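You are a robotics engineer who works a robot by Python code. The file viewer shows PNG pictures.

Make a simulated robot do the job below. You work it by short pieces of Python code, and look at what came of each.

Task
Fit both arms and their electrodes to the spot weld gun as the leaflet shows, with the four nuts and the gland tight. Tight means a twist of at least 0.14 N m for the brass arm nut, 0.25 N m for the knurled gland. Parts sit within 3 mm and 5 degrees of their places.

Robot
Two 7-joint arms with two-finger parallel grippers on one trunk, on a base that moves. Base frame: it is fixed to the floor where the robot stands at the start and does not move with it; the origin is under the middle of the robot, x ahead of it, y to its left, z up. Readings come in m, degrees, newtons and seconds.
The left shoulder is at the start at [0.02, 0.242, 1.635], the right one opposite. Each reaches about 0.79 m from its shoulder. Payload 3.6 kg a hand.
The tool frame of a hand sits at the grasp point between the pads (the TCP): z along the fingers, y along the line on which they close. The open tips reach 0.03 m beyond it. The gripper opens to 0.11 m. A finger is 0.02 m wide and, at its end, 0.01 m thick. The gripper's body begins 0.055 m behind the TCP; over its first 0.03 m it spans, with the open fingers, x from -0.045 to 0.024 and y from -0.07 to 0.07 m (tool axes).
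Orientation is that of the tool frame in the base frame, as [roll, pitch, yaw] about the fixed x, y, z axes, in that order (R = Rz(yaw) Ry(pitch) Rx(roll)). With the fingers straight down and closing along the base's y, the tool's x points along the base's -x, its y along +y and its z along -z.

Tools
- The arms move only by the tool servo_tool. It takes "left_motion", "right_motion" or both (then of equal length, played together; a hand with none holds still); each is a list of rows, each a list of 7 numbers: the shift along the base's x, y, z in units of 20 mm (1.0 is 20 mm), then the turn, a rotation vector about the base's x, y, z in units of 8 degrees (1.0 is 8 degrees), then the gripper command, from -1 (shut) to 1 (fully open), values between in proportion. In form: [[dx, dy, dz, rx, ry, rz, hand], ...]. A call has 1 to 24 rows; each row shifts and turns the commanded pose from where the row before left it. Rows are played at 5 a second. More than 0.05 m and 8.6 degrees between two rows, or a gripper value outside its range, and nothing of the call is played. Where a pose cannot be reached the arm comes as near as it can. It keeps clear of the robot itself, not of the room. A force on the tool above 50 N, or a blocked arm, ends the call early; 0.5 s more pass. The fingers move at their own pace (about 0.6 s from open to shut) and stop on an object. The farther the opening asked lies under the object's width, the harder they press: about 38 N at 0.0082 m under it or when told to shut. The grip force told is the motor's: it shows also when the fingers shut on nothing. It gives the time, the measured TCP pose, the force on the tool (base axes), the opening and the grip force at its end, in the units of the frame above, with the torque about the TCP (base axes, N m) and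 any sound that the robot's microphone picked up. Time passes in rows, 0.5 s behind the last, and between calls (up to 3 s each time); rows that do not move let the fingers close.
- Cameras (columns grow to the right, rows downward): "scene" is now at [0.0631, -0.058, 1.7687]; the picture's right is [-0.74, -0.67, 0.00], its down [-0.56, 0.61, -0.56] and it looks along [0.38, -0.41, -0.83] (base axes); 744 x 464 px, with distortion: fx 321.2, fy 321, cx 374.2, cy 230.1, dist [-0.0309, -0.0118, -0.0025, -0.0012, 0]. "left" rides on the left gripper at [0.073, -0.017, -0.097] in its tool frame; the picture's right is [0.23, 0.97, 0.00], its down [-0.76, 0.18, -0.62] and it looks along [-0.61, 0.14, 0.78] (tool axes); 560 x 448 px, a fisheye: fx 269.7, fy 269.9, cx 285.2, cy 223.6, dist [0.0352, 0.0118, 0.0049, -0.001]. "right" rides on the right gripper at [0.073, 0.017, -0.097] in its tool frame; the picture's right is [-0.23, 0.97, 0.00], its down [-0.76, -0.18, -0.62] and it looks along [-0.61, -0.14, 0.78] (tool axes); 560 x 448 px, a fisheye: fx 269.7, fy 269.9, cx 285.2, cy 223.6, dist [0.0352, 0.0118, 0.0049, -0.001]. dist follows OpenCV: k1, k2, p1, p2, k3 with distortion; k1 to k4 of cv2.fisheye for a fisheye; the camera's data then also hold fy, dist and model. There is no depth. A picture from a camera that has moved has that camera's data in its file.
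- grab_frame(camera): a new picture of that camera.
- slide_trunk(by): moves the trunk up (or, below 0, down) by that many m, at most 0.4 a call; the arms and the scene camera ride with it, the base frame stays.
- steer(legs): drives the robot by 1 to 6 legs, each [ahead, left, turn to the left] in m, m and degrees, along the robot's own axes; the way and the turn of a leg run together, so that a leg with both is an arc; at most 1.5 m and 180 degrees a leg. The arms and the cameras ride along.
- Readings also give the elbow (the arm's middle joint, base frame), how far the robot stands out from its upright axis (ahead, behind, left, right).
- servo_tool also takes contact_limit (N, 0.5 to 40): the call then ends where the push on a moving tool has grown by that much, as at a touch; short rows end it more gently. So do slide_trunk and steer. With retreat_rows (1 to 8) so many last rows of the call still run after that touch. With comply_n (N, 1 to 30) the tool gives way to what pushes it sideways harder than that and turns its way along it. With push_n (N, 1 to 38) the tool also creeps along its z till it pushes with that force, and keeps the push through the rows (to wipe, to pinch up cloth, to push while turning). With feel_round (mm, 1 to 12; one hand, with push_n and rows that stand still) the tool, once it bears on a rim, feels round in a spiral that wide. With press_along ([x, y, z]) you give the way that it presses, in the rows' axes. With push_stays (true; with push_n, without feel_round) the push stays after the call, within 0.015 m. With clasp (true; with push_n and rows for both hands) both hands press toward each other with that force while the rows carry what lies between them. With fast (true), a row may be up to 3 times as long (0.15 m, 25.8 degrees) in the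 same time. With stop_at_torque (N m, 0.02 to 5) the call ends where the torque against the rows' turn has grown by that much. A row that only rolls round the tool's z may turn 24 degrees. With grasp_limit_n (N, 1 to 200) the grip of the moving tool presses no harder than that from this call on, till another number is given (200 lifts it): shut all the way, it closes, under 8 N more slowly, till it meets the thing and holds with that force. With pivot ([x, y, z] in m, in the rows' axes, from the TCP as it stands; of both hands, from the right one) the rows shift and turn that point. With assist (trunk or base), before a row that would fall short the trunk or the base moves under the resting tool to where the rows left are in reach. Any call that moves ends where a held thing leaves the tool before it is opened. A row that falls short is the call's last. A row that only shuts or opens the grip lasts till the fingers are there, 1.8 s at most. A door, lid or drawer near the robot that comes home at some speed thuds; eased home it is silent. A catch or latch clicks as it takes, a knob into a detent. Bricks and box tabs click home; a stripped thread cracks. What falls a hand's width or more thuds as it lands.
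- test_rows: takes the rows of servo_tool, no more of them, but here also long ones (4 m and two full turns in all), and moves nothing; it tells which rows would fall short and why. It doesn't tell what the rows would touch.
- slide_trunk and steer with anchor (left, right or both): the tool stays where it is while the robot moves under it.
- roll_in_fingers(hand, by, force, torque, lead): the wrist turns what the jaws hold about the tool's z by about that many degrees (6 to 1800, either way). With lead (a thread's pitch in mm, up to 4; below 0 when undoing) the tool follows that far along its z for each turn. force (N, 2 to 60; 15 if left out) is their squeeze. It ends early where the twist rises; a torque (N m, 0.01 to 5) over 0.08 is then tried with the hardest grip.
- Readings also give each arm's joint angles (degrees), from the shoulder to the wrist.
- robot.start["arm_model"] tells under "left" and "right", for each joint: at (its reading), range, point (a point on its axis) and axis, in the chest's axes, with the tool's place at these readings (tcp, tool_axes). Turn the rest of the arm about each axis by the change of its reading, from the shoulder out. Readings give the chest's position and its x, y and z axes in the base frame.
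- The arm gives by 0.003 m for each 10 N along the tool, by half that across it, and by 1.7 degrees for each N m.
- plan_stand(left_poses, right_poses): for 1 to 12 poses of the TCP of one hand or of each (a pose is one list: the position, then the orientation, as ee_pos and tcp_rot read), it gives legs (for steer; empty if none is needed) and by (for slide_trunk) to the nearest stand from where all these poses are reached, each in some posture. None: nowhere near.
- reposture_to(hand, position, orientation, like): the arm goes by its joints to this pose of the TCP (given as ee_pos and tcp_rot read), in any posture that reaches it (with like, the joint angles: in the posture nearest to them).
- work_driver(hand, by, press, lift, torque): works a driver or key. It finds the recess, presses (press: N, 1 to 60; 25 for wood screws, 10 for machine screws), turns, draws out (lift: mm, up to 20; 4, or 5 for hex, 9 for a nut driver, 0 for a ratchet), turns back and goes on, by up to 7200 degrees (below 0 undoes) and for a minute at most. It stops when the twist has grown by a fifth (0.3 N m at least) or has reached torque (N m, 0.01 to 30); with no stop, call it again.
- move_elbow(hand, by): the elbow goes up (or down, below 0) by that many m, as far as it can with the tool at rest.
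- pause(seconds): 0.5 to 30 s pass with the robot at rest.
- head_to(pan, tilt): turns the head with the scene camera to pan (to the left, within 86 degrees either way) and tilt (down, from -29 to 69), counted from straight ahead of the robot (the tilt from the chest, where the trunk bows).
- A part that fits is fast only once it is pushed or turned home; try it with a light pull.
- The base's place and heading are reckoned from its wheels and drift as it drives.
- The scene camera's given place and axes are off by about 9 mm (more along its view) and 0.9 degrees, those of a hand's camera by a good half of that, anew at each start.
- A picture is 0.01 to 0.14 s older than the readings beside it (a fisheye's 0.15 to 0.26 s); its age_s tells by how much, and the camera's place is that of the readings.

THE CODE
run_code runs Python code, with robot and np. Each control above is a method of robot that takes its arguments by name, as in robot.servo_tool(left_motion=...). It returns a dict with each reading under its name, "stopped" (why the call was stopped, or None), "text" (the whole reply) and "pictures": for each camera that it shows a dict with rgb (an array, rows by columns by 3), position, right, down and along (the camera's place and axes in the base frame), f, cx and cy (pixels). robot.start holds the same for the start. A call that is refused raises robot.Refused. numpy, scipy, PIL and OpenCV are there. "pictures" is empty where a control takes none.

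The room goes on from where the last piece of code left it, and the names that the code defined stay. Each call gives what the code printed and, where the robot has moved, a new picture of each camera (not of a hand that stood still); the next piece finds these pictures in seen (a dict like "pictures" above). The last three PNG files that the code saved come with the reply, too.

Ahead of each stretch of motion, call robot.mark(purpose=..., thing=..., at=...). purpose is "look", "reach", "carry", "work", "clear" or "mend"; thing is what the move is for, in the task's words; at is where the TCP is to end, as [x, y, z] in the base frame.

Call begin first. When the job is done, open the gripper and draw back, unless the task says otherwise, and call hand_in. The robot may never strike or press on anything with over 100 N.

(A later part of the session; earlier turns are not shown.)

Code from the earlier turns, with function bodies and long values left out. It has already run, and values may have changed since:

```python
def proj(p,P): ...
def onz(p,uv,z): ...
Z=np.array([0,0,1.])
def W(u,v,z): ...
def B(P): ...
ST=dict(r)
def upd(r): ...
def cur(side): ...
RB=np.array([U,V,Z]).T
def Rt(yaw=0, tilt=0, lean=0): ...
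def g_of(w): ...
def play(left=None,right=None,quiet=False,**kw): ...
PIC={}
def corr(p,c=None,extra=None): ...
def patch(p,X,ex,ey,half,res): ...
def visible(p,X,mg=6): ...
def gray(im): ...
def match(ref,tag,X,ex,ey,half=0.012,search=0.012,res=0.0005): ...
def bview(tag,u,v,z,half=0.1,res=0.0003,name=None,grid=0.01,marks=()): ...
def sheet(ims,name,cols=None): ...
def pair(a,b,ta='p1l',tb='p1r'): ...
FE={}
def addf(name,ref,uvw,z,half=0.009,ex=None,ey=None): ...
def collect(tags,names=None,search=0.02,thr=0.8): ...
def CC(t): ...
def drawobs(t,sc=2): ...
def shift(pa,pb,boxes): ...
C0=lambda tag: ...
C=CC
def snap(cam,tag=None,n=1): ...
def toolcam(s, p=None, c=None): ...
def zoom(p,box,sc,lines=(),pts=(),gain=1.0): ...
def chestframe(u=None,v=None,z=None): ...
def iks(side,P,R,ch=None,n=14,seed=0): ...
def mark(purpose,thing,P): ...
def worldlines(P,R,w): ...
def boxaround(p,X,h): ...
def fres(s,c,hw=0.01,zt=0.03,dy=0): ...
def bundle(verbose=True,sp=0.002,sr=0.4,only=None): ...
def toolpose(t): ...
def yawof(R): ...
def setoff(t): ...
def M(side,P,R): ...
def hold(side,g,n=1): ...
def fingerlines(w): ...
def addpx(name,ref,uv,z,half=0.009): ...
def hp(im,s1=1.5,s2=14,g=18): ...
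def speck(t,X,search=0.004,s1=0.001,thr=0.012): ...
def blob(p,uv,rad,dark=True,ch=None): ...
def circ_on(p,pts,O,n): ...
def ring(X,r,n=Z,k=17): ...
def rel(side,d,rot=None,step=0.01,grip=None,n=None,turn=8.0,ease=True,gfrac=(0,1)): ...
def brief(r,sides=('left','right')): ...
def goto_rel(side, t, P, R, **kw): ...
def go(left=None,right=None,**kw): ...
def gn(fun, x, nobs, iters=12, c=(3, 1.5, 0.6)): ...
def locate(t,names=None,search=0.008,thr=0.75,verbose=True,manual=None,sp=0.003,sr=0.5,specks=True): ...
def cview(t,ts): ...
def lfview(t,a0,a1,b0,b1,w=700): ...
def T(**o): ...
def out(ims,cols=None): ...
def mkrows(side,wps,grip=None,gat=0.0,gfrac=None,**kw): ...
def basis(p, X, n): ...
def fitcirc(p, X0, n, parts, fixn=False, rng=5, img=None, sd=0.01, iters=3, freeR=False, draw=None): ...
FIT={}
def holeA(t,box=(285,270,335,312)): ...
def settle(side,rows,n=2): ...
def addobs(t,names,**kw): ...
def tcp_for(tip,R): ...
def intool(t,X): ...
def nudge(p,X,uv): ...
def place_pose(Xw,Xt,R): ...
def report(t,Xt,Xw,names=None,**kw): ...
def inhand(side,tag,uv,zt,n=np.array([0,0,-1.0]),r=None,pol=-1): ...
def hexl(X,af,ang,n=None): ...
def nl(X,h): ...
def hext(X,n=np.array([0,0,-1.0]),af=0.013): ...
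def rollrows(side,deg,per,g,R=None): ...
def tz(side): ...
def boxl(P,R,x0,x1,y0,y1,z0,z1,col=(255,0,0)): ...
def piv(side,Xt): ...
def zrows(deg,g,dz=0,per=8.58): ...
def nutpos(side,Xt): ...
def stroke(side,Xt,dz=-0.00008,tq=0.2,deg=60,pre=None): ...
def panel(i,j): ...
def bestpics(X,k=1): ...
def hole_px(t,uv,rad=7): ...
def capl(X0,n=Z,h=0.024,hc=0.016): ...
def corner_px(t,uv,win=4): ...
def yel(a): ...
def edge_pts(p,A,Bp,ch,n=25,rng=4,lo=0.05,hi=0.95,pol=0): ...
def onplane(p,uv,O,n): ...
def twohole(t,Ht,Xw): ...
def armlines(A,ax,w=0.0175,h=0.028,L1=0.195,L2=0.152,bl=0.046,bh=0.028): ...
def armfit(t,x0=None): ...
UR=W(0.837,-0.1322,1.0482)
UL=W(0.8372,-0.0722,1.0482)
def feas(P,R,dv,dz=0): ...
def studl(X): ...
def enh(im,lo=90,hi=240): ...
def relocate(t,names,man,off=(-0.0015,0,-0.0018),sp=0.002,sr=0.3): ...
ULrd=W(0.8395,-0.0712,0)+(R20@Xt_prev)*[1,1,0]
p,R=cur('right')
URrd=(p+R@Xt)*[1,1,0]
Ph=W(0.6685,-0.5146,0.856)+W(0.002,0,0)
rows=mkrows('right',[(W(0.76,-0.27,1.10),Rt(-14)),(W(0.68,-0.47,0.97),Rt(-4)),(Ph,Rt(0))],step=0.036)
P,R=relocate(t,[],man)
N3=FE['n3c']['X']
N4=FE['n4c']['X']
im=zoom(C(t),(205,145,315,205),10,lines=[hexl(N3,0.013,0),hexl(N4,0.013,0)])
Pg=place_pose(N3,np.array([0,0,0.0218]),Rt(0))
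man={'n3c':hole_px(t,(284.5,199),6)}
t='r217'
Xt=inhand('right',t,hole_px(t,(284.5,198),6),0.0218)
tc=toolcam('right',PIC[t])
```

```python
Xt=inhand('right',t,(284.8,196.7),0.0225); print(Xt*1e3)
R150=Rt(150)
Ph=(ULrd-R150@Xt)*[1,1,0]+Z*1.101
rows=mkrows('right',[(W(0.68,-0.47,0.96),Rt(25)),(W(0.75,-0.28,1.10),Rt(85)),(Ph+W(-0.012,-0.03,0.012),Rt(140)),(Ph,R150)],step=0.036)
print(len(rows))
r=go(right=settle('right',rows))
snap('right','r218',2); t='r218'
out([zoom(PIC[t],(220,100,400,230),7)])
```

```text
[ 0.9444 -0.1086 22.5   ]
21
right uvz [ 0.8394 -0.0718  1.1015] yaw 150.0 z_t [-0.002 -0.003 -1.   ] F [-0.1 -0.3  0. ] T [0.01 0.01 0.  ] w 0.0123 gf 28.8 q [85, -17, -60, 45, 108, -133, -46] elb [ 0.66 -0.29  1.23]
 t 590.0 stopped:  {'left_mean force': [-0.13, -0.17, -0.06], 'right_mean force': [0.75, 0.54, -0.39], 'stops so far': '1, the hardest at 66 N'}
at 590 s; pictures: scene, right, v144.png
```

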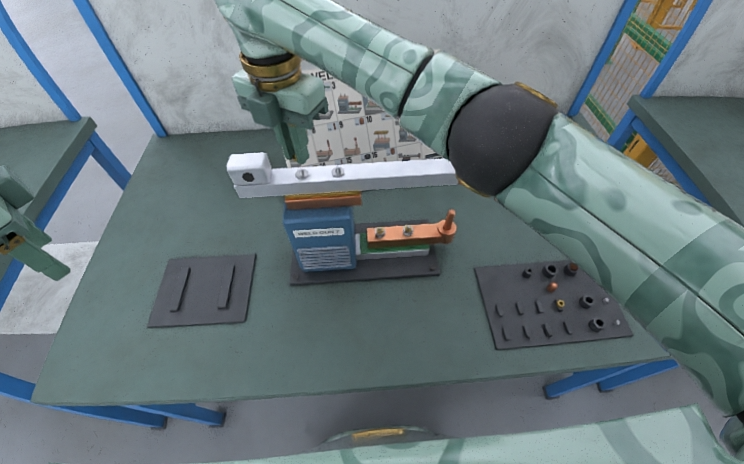

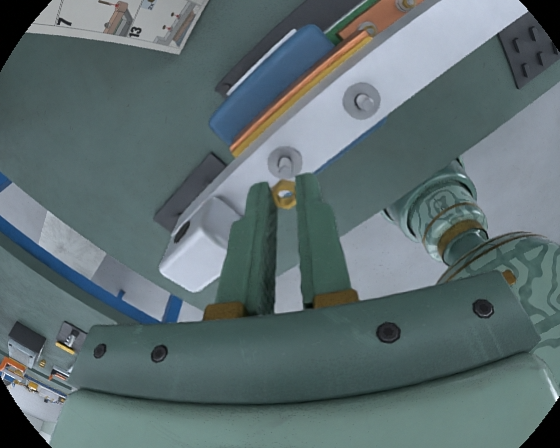

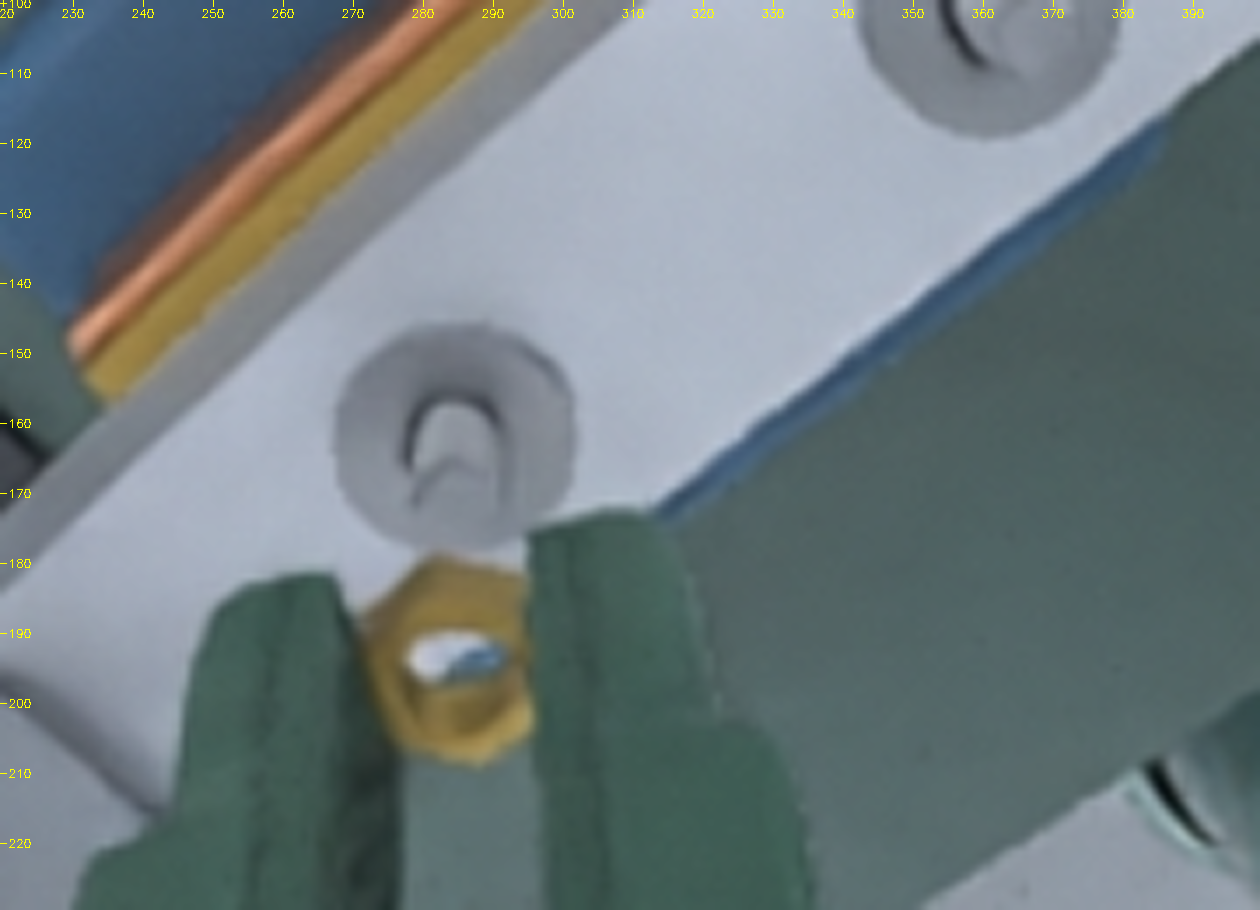

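```python
ZW=1.0364
FE['wL']={'X':UL*[1,1,0]+Z*ZW}; FE['wR']={'X':UR*[1,1,0]+Z*ZW}
def washpx(t,uv,pol=0):
    X=onz(C(t),uv,ZW); X=fitcirc(C(t),X,Z,[(0.0111,0,0,359,pol)],fixn=True,rng=3,freeR=True); print(' r',round((0.0111+FIT['dR'])*1e3,2),round(FIT['res'].std(),2)); return proj(C(t),X[None])[0]
man={'wL':washpx(t,(284.5,162),-1),'wR':washpx(t,(361,101),-1)}; print(man)
P,R=relocate(t,[],man,off=(-0.002,-0.001,-0.001)); e=B(P+R@Xt)-B(UL); print(e*1e3)
wl=lambda X:[ring(X*[1,1,0]+Z*ZW,0.0111,Z,33)]
out([zoom(C(t),(262,140,308,186),16,lines=studl(UL)[:2]+wl(UL)),zoom(C(t),(338,78,384,124),16,lines=studl(UR)[:2]+wl(UR)),enh(zoom(C(t),(262,140,308,186),16),90,200),enh(zoom(C(t),(338,78,384,124),16),90,200)],2)
```

```text
r 11.39 0.66
 r 11.26 0.32
{'wL': array([284.6936, 162.55  ]), 'wR': array([361.2146, 100.8562])}
r218 2 {'wL': 0.1, 'wR': 0.1}
off right [-2.5 -0.7 -1.4] [ 0.22 -0.14  0.1 ]
tool [ 0.8369 -0.0725  1.1001] reading [ 0.8394 -0.0718  1.1015]
[ 0.6317 -0.6726 29.3998]
at 590 s; pictures: v145.png
```

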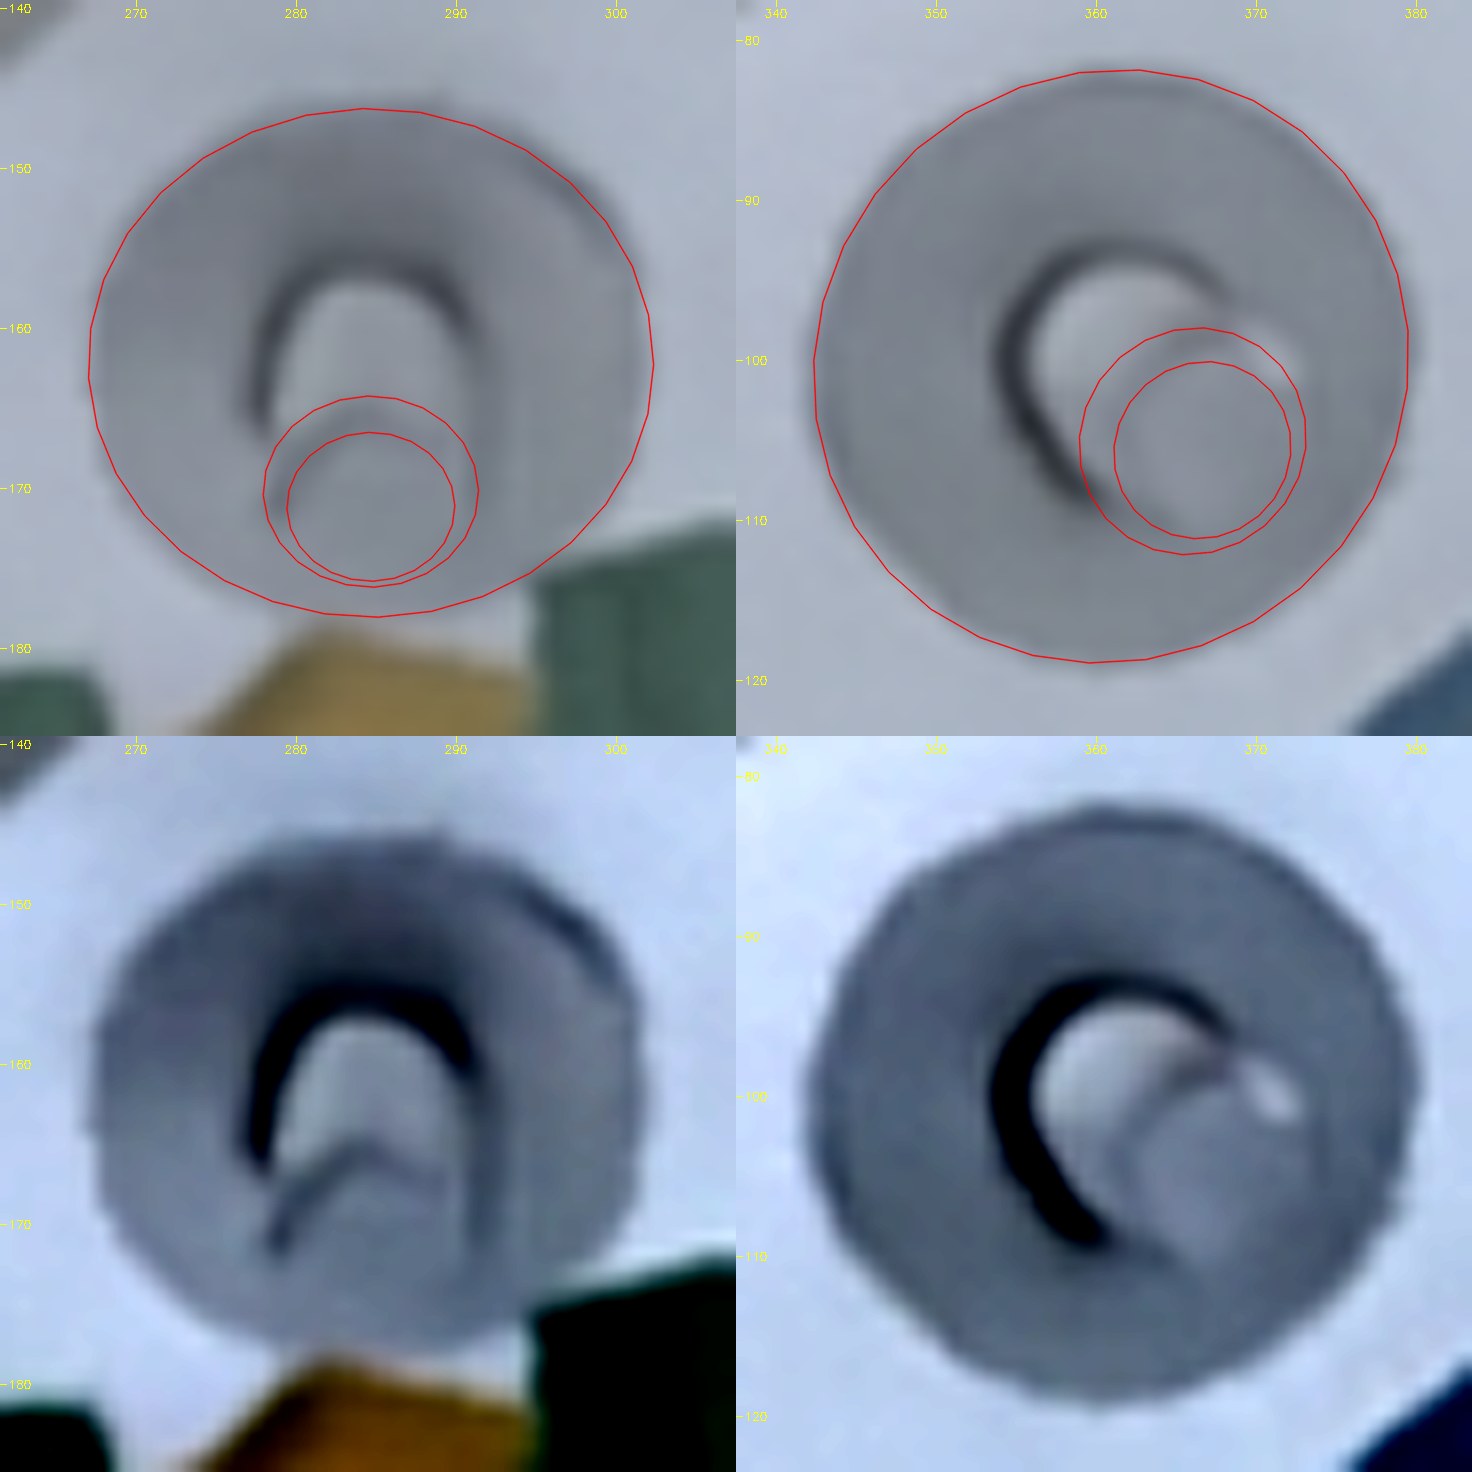

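```python
Pt=place_pose(UL+0.0092*Z,Xt,R150)
rows=goto_rel('right',t,Pt,R150,step=0.005,ease=False)+[[0,0,-0.0015/0.02,0,0,0,-1.0]]*8
r=go(right=rows,contact_limit=3)
snap('right','r219',2); t='r219'
out([zoom(PIC[t],(245,160,325,230),12)])
```

```text
right uvz [ 0.839  -0.0707  1.0731] yaw 149.9 z_t [-0.003 -0.005 -1.   ] F [-1.3 -1.7  1.6] T [-0.05  0.01 -0.05] w 0.0123 gf 28.8 q [82, -17, -61, 45, 104, -129, -48] elb [ 0.66 -0.29  1.22]
 t 592.9 stopped: stopped in row 12 (right hand): the force on the tool changed by as much as was asked; the {'stops so far': '1, the hardest at 66 N'}
at 593 s; pictures: scene, right, v146.png
```

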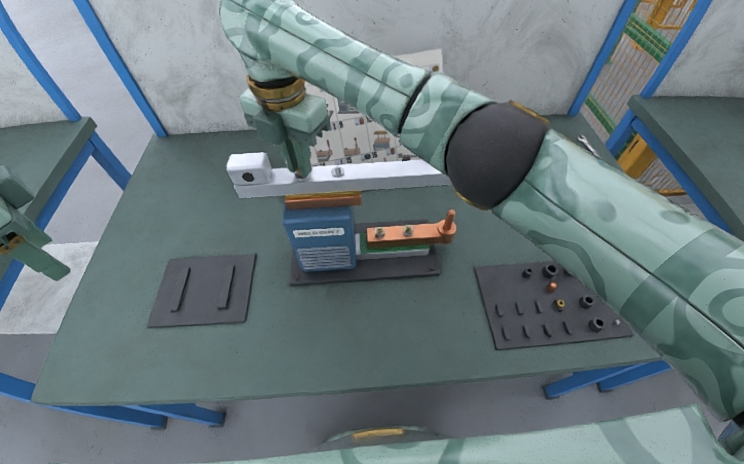

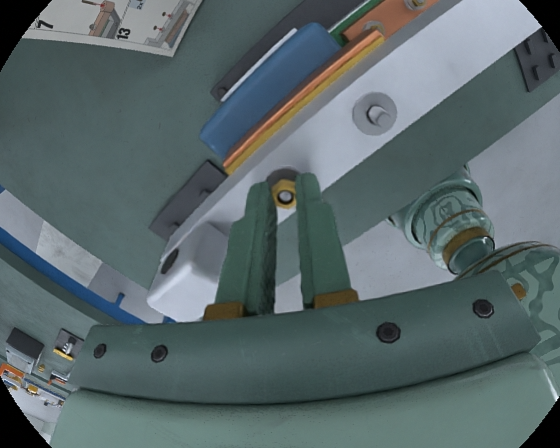

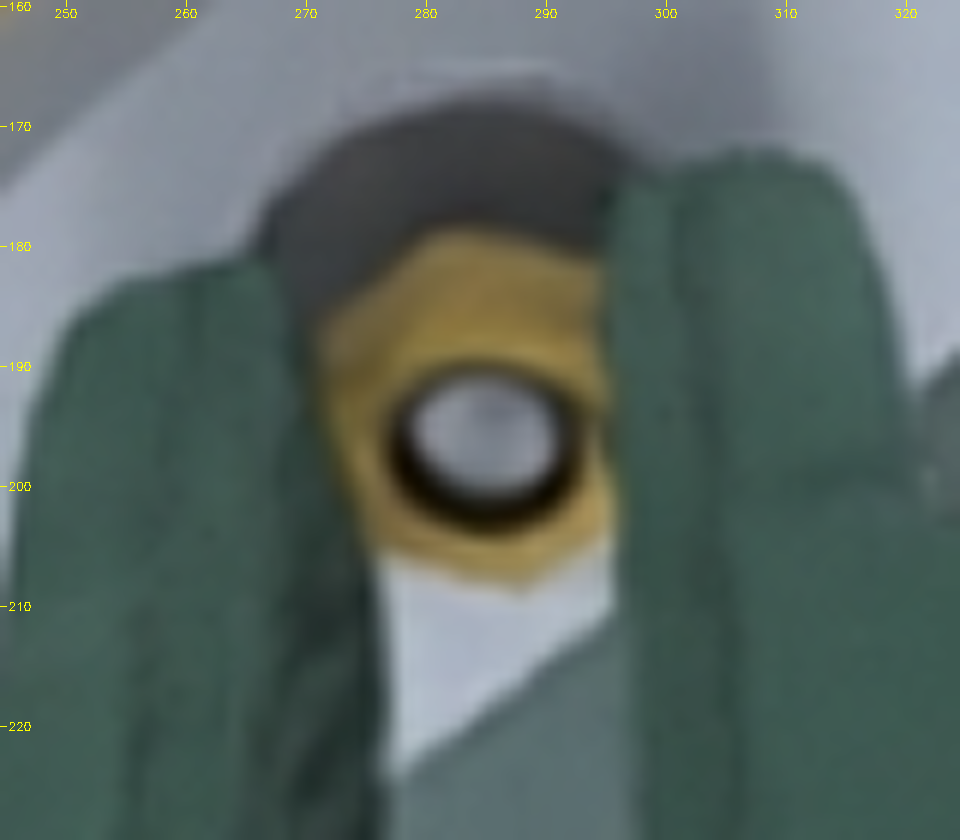

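```python
p,R=cur('right'); mark('work','brass arm nut',p-Z*0.005)
GO=g_of(0.0215); RV=Rt(0)
r=play(right=zrows(-180,-1,dz=-0.0007),pivot=piv('right',Xt),stop_at_torque=0.15,grasp_limit_n=30)
print('tz',tz('right'))
snap('right','r220',2)
out([zoom(PIC['r220'],(245,160,325,230),12)])
```

```text
right uvz [ 0.8393 -0.0724  1.0732] yaw -29.9 z_t [ 0.005 -0.001 -1.   ] F [ 1.2 -0.9 -2.3] T [ 0.   -0.01  0.  ] w 0.0123 gf 29.0 q [88, -14, -77, 45, 114, -118, 128] elb [ 0.67 -0.3   1.24]
 t 597.4 stopped:  {'stops so far': '1, the hardest at 66 N'}
tz 2.8808874468039748e-05
at 597 s; pictures: scene, right, v147.png
```

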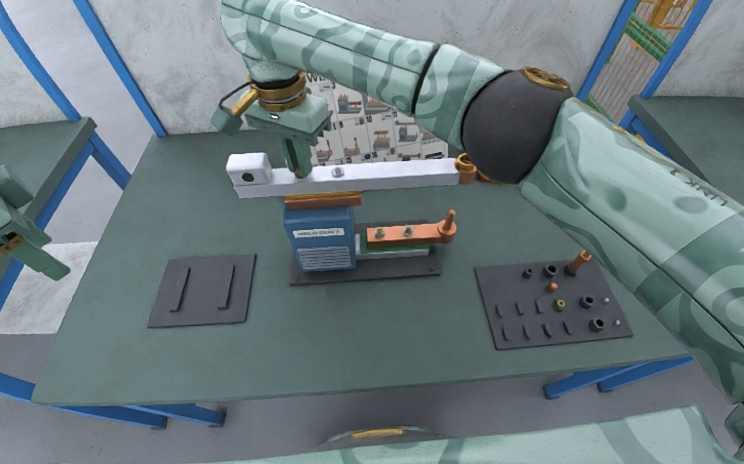

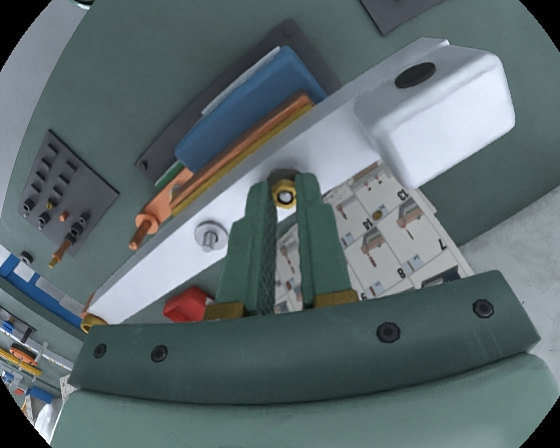

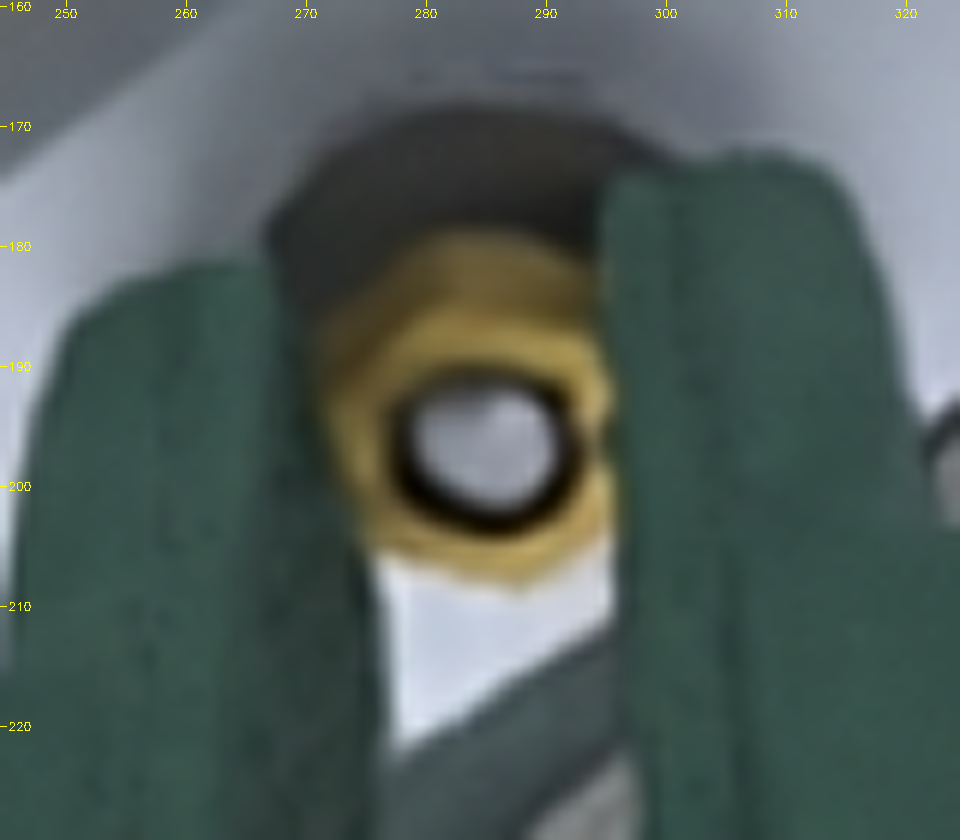

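```python
def nstroke(shift=(0,0,0),deg=180,per=22.5,tq=0.15,lim=30,back=None,go_=None,side='right'):
    g=GO if go_ is None else go_
    back=deg if back is None else back
    rows=hold(side,g,1)
    if np.linalg.norm(shift)>0: rows+=[[*map(float,np.array(shift)/0.02),0,0,0,g]]
    rows+=rollrows(side,-back,23.5,g,RV)+hold(side,g,1)+hold(side,-1,1)
    fw=rollrows(side,deg,per,-1,RV)
    if len(rows)+len(fw)>24:
        r=play(**{side:rows},quiet=True,grasp_limit_n=lim); rows=[]
        if r['stopped']: print(r['stopped']); return r
    r=play(**{side:rows+fw},quiet=True,stop_at_torque=tq,grasp_limit_n=lim)
    p,R=cur(side); print(r['time_s'],B(p).round(4),'yaw %.1f'%yawof(R),(RB.T@R)[:2,2].round(3),B(ST[side+'_force']).round(1),'tz %.3f'%tz(side),ST[side+'_grip_width'],np.round(ST[side+'_joint angles']).astype(int).tolist(),(r['stopped'] or '')[:80],r.get('heard',''))
    return r
R=cur('right')[1]
r=nstroke(shift=R@np.array([0.0008,0,0])+W(0,0,-0.0012))
for i in range(2):
    if r['stopped']: break
    r=nstroke(shift=W(0,0,-0.000625))
snap('right','r221',2)
out([zoom(PIC['r221'],(245,160,325,230),12)])
```

```text
602.7 [ 0.84   -0.0715  1.0723] yaw -30.1 [-0.002 -0.003] [ 2.1 -1.7  3.1] tz 0.000 0.0123 [89, -15, -78, 45, 116, -118, 128]  
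608.0 [ 0.8395 -0.071   1.071 ] yaw -30.0 [0.001 0.002] [-1.7 -0.3  0.4] tz -0.030 0.0123 [88, -15, -77, 45, 115, -118, 128]  
613.4 [ 0.8395 -0.071   1.0707] yaw -30.4 [ 0.003 -0.002] [ 1.1 -1.9 -0.6] tz -0.010 0.0123 [89, -14, -78, 45, 115, -117, 128]
at 613 s; pictures: scene, v148.png
```

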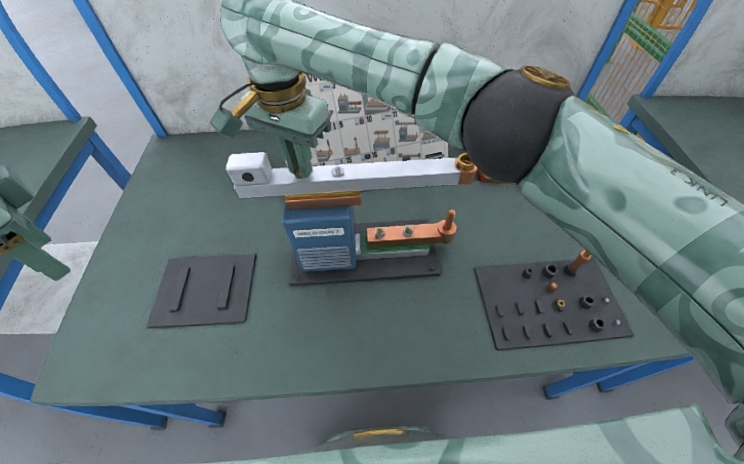

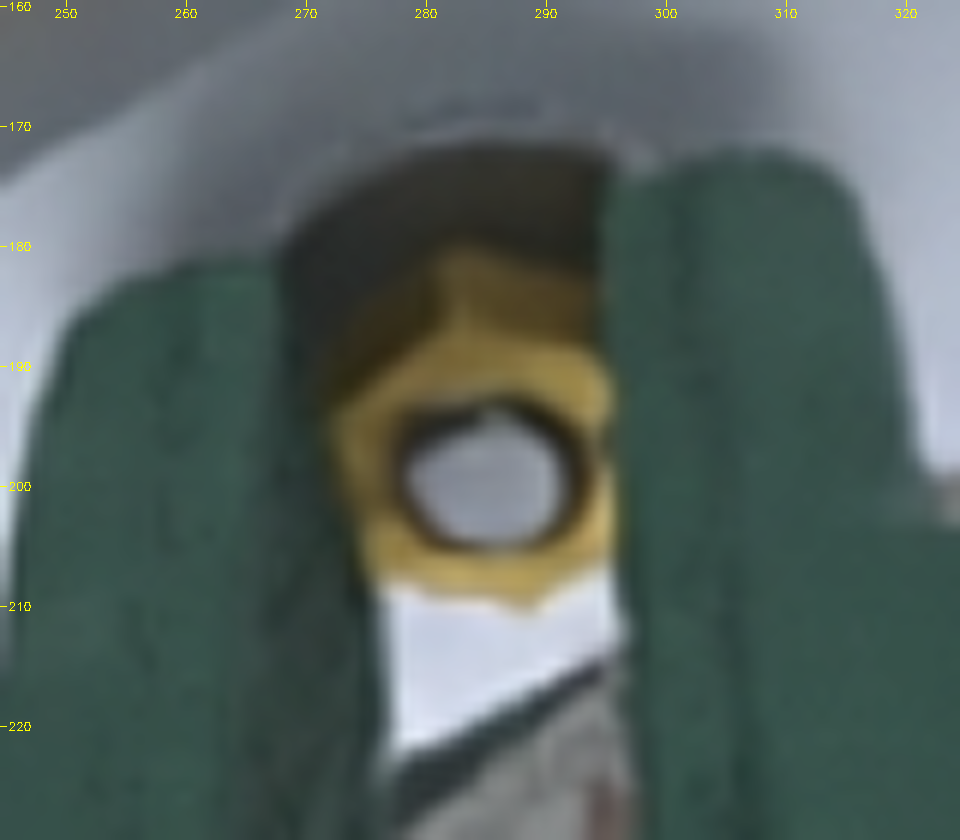

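```python
tot=720
for i in range(3):
    r=nstroke(shift=W(0,0,-0.000625)); tot+=180
    if r['stopped']: break
if not r['stopped']:
    for i in range(3):
        z=B(cur('right')[0])[2]
        r=nstroke(shift=W(0,0,-0.000625 if z>1.0682 else 0),per=12,tq=0.15,lim=200); tot+=180
        if r['stopped'] or abs(tz('right'))>0.1: break
print(tot)
snap('right','r222',2)
out([zoom(PIC['r222'],(245,160,325,230),12)])
```

```text
618.8 [ 0.8386 -0.0714  1.0689] yaw -30.1 [-0.001 -0.002] [-0.4 -2.7 -1. ] tz -0.050 0.0123 [88, -15, -76, 45, 114, -118, 128]  
624.1 [ 0.8386 -0.0715  1.0689] yaw -30.3 [ 0.008 -0.004] [ 1.6 -0.3 -0.2] tz 0.020 0.0123 [88, -14, -77, 46, 114, -118, 129]  
629.6 [ 0.8387 -0.0715  1.0687] yaw -30.0 [ 0.002 -0.003] [ 2.2 -3.2  0.5] tz 0.010 0.0123 [88, -15, -76, 45, 114, -118, 128]  
636.1 [ 0.8394 -0.0722  1.067 ] yaw -30.1 [ 0.005 -0.001] [ 1.6 -1.7  0.4] tz -0.021 0.0122 [88, -14, -77, 46, 114, -118, 128]  
640.1 [ 0.8393 -0.0705  1.0683] yaw 140.1 [-0.005 -0.003] [ 0.7  0.2 -0.7] tz 0.061 0.0122 [81, -18, -59, 44, 102, -130, -39] stopped in row 3 (right hand): the torque grew by the amount asked; the commande 
1620
at 640 s; pictures: scene, right, v149.png
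```

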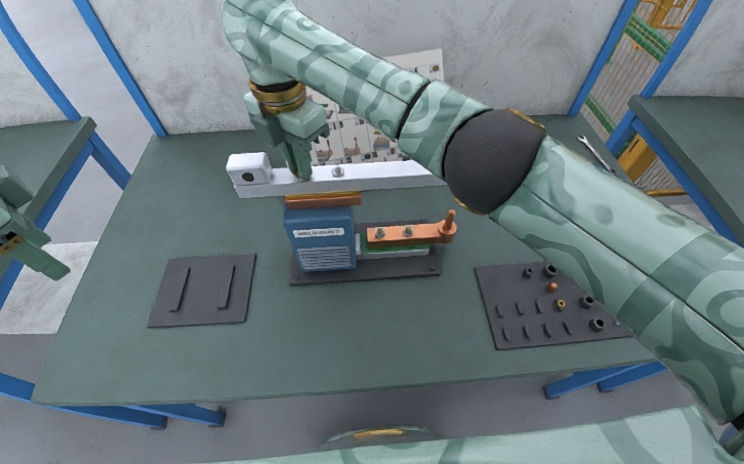

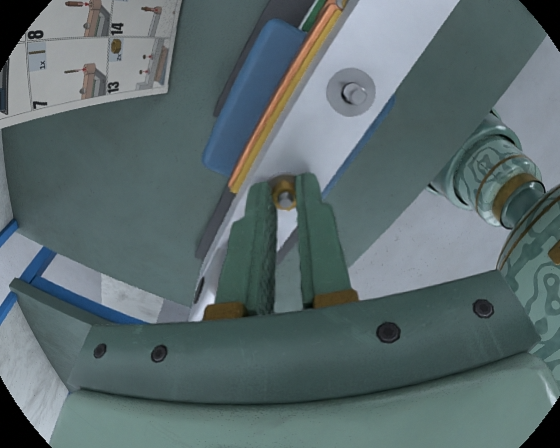

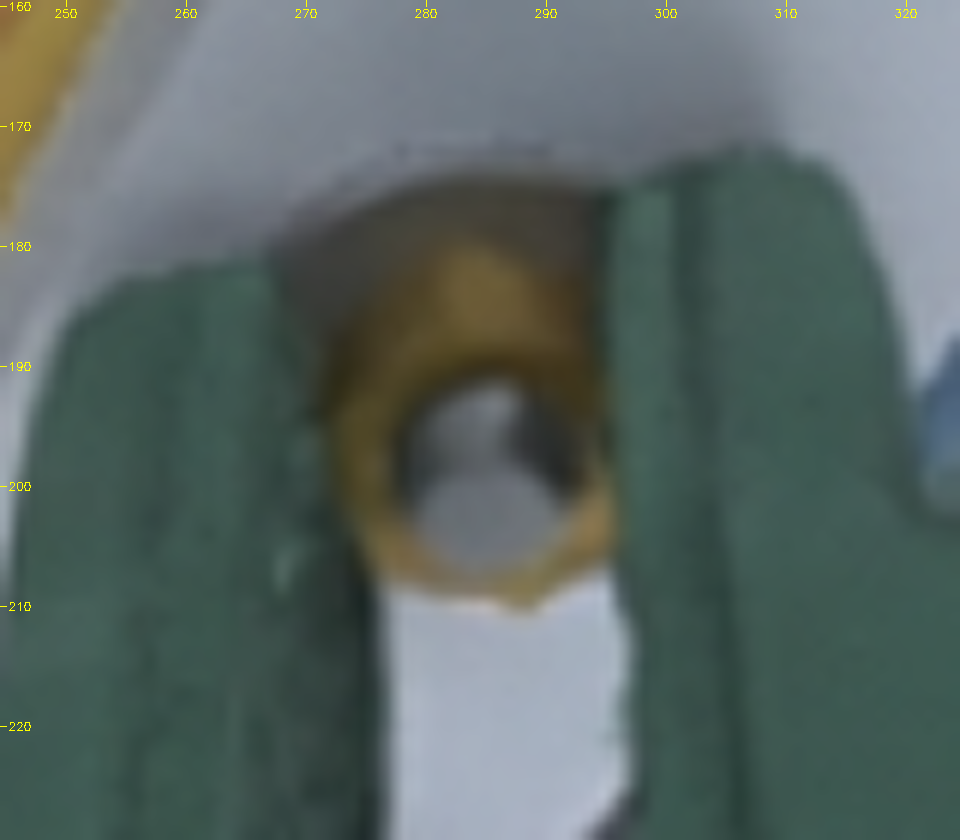

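```python
print(r['stopped'])
y0=yawof(cur('right')[1])
r=play(right=rollrows('right',14,1.0,-1,RV),stop_at_torque=0.25,grasp_limit_n=200)
print(r['stopped']); print('turned',y0-yawof(cur('right')[1]),'tz',tz('right'))
```

```text
stopped in row 3 (right hand): the torque grew by the amount asked; the commanded pose is now the measured one
right uvz [ 0.8394 -0.0705  1.0682] yaw 130.2 z_t [-0.005 -0.002 -1.   ] F [ 0.4 -1.7  0.6] T [-0.01 -0.14  0.02] w 0.0123 gf 38.0 q [81, -18, -60, 44, 102, -129, -29] elb [ 0.66 -0.29  1.21]
 t 645.0 stopped: stopped in row 12 (right hand): the torque grew by the amount asked; the commanded pose is {'stops so far': '1, the hardest at 66 N'}
stopped in row 12 (right hand): the torque grew by the amount asked; the commanded pose is now the measured one
turned 9.900000000000006 tz -0.019646599754195467
at 645 s; pictures: scene, right
```

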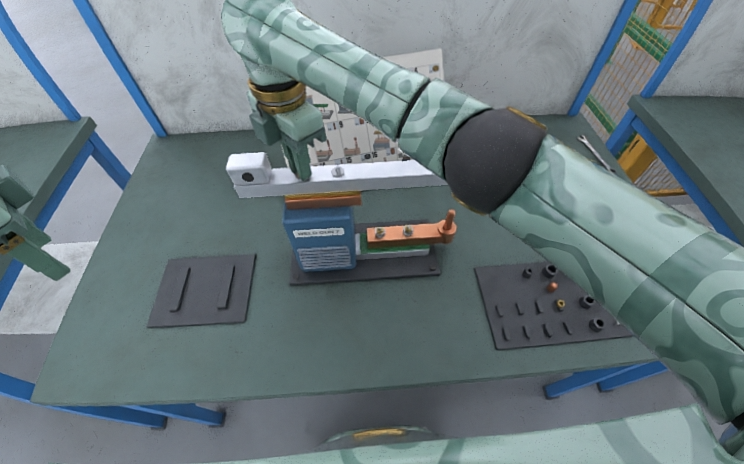

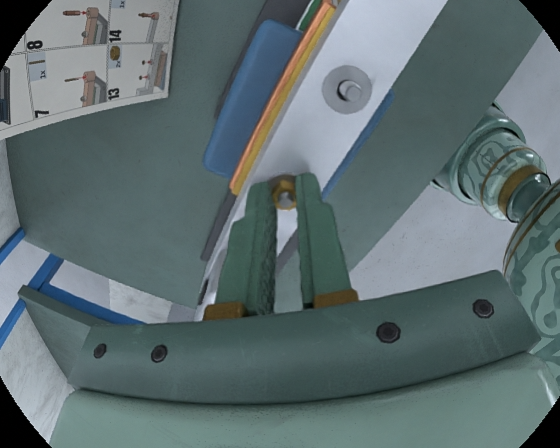

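```python
y0=yawof(cur('right')[1])
r=play(right=rollrows('right',2.4,0.8,-1,RV)+hold('right',-1,2),stop_at_torque=0.5,grasp_limit_n=200)
print('turned',y0-yawof(cur('right')[1]),'tz',tz('right'))
```

```text
right uvz [ 0.8394 -0.0704  1.0682] yaw 128.1 z_t [-0.004 -0.003 -1.   ] F [ 2.3 -1.7 -0.7] T [-0.06  0.01  0.17] w 0.0123 gf 38.5 q [81, -18, -60, 44, 102, -129, -27] elb [ 0.66 -0.29  1.21]
 t 646.0 stopped:  {'left_mean force': [0.72, -0.32, -0.14], 'right_mean force': [1.73, -1.6, -0.05], 'stops so far': '1, the hardest at 66 N'}
turned 2.1005236032947323 tz -0.1697976270989273
at 646 s; pictures: scene
```

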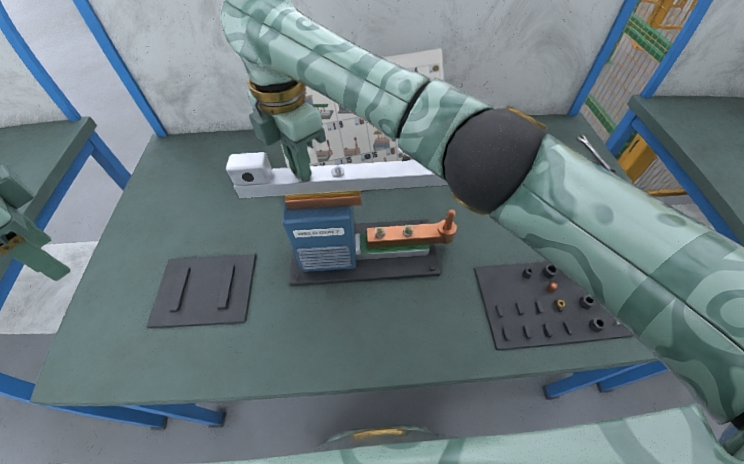

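```python
y0=yawof(cur('right')[1])
r=play(right=rollrows('right',3.0,1.0,-1,RV)+hold('right',-1,2),stop_at_torque=0.4,grasp_limit_n=200)
print('turned',y0-yawof(cur('right')[1]),'tz',tz('right'))
```

```text
right uvz [ 0.8393 -0.0704  1.0682] yaw 125.5 z_t [ 0.001 -0.004 -1.   ] F [ 1.3 -0.8 -0.5] T [-0.02 -0.16  0.19] w 0.0123 gf 37.7 q [81, -17, -60, 45, 102, -129, -24] elb [ 0.66 -0.29  1.21]
 t 647.1 stopped:  {'left_mean force': [-0.2, -0.06, -0.05], 'right_mean force': [1.53, -1.95, 0.59], 'stops so far': '1, the hardest at 66 N'}
turned 2.6003490654959336 tz -0.18940990625837528
at 647 s; pictures: scene
```

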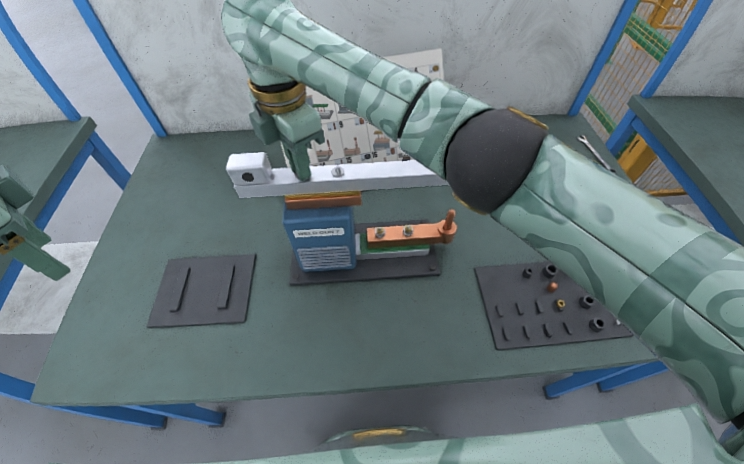

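```python
y0=yawof(cur('right')[1])
r=play(right=rollrows('right',9.0,1.5,-1,RV)+hold('right',-1,2),stop_at_torque=0.3,grasp_limit_n=200)
print('turned',y0-yawof(cur('right')[1]),'tz',tz('right'))
snap('right','r223',2)
out([zoom(PIC['r223'],(245,160,325,230),12)])
```

```text
right uvz [ 0.8393 -0.0704  1.0683] yaw 116.3 z_t [-0.003  0.002 -1.   ] F [ 0.6 -2.2  0.9] T [-0.07 -0.19  0.17] w 0.0123 gf 37.7 q [81, -17, -61, 45, 103, -129, -15] elb [ 0.66 -0.29  1.21]
 t 650.0 stopped:  {'left_mean force': [0.22, -0.06, -0.17], 'right_mean force': [1.23, -1.12, 0.14], 'stops so far': '1, the hardest at 66 N'}
turned 9.199301869008124 tz -0.1702478741963873
at 650 s; pictures: scene, right, v150.png
```

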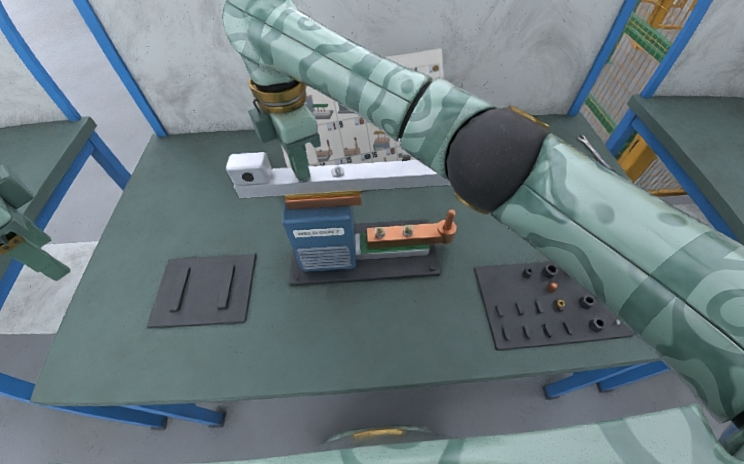

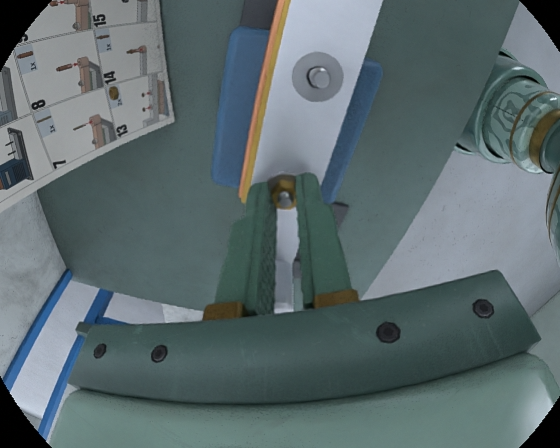

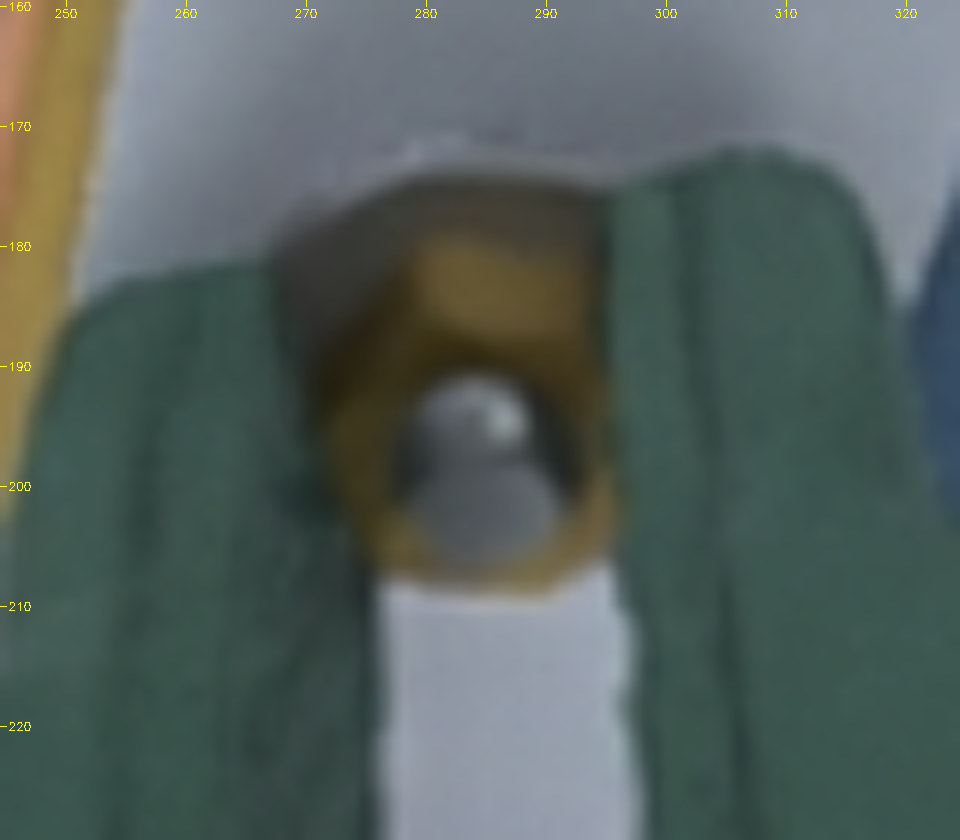

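```python
snap('right','r223',6)
tc=toolcam('right',PIC['r223'])
ims=[]
for t in ('r221','r222','r223'):
    im=zoom(PIC[t],(262,170,308,216),14); ims.append(enh(im,10,140))
out(ims,3)
r=upd(robot.pause(seconds=0.5)); print(tz('right'),r['text'][:900])
```

```text
-0.18036554964587567 time_s: 650.5
left_ee_pos: [0.7191, -0.0088, 1.1008]
left_tcp_rot: [179.9, 0.2, 115.4]
left_force: [0.1, 0.6, -0.1]
left_mean force: [0.17, 0.01, -0.01]
left_wrist_torque: [0.0, 0.01, 0.01]
left_grip_width: 0.0617
left_gripper_force: 0.0
left_joint angles: [111.4, 84.0, -102.8, 120.2, 130.0, -112.6, 28.0]
left_elbow: [0.5316, 0.2134, 1.2796]
right_ee_pos: [0.7646, -0.3531, 1.0683]
right_tcp_rot: [-180.0, 0.2, -83.8]
right_force: [1.8, -1.7, -1.0]
right_mean force: [0.81, -1.58, 0.14]
right_wrist_torque: [-0.04, -0.11, 0.18]
right_grip_width: 0.0123
right_gripper_force: 38.1
right_joint angles: [80.9, -17.1, -60.7, 45.2, 102.6, -128.6, -14.8]
right_elbow: [0.5169, -0.4988, 1.2126]
trunk travel left (down, up): [-0.382, 0.381]
robot x, y, heading: [0.2449, -0.2706, -19.7]
stands out: [0.581, 0.316, 0.615, 0.308]
chest position: [0.2718, -0.2765, 1.2686]
chest axes: [[0.9381, -0.3358, -0.08
at 651 s; pictures: scene, v151.png
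```

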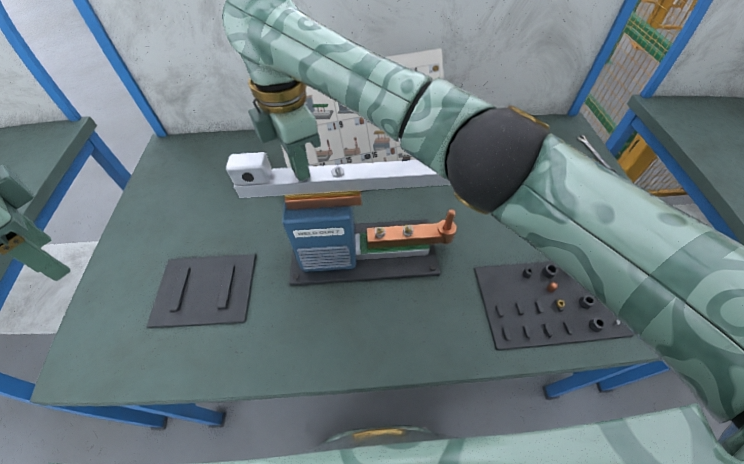

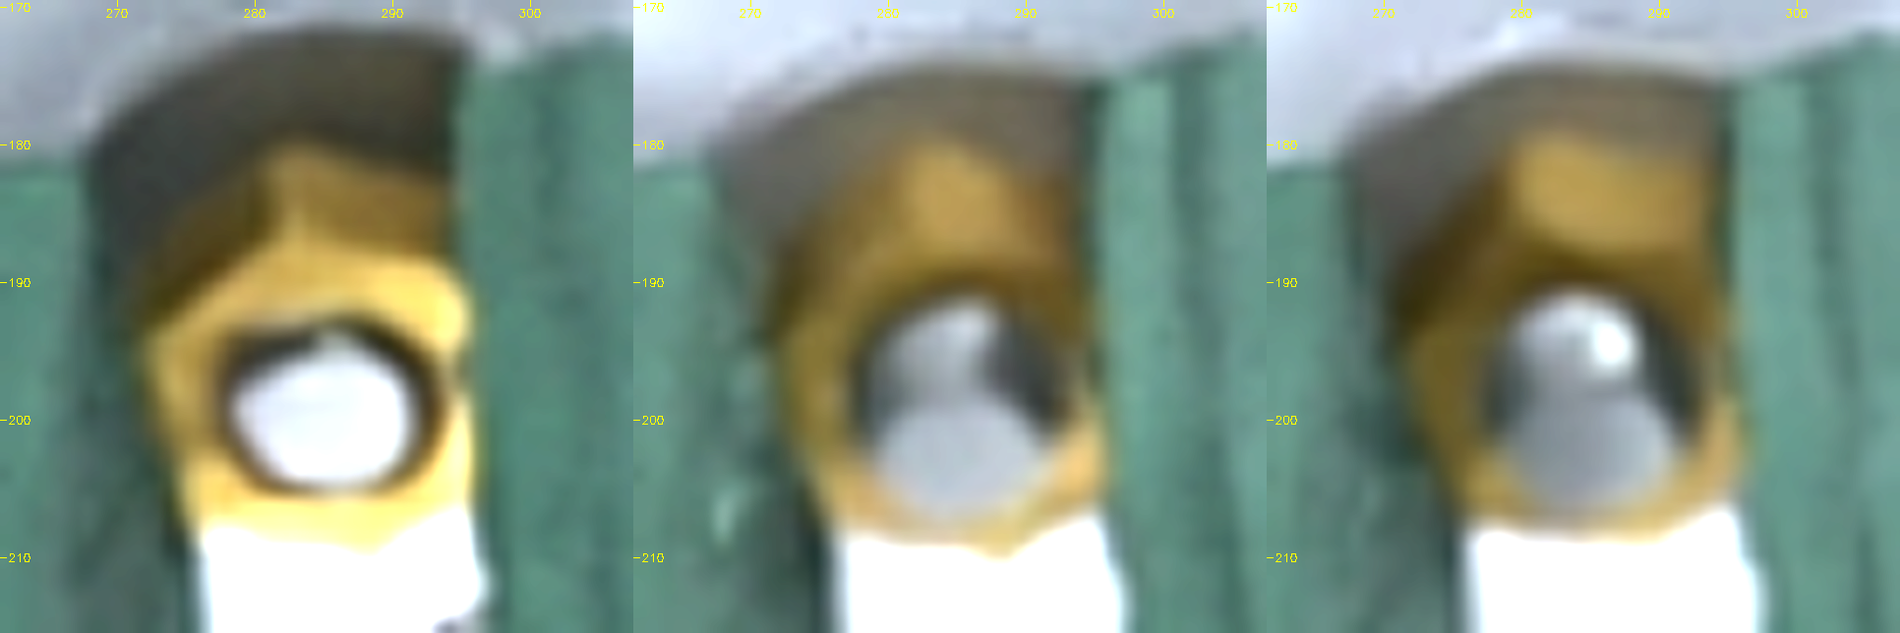

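```python
mark('work','brass arm nut',cur('right')[0]-Z*0.001)
rows=hold('right',GO,1)+[[0,0,-0.0011/0.02,0,0,0,GO]]+rollrows('right',-10,10,GO,RV)+hold('right',GO,1)+hold('right',-1,1)
r=play(right=rows,grasp_limit_n=200)
snap('right','r224',3)
y0=yawof(cur('right')[1])
r=play(right=rollrows('right',6.0,1.5,-1,RV)+hold('right',-1,2),stop_at_torque=0.45,grasp_limit_n=200)
print('turned',y0-yawof(cur('right')[1]),'tz',tz('right'))
snap('right','r225',3)
out([enh(zoom(PIC[t],(262,170,308,216),14),10,140) for t in ('r224','r225')])
```

```text
right uvz [ 0.8385 -0.0708  1.0679] yaw 125.9 z_t [-0.007  0.004 -1.   ] F [-2.  -0.6  0.3] T [ 0.03 -0.01 -0.03] w 0.0121 gf 38.0 q [81, -18, -60, 44, 102, -129, -25] elb [ 0.66 -0.29  1.21]
 t 652.3 stopped:  {'left_mean force': [-0.26, 0.06, -0.06], 'right_mean force': [-0.6, -0.17, -0.16], 'stops so far': '1, the hardest at 66 N'}
right uvz [ 0.8384 -0.0706  1.0679] yaw 120.2 z_t [-0.009  0.001 -1.   ] F [-2.  -1.9  3. ] T [-0.06  0.13  0.13] w 0.012 gf 37.8 q [81, -18, -60, 44, 102, -129, -19] elb [ 0.66 -0.29  1.21]
 t 654.0 stopped:  {'left_mean force': [-0.14, -0.04, -0.25], 'right_mean force': [-1.37, -0.45, 1.06], 'stops so far': '1, the hardest at 66 N'}
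turned 5.699301838172076 tz -0.12936871517276563
at 654 s; pictures: scene, right, v152.png
```

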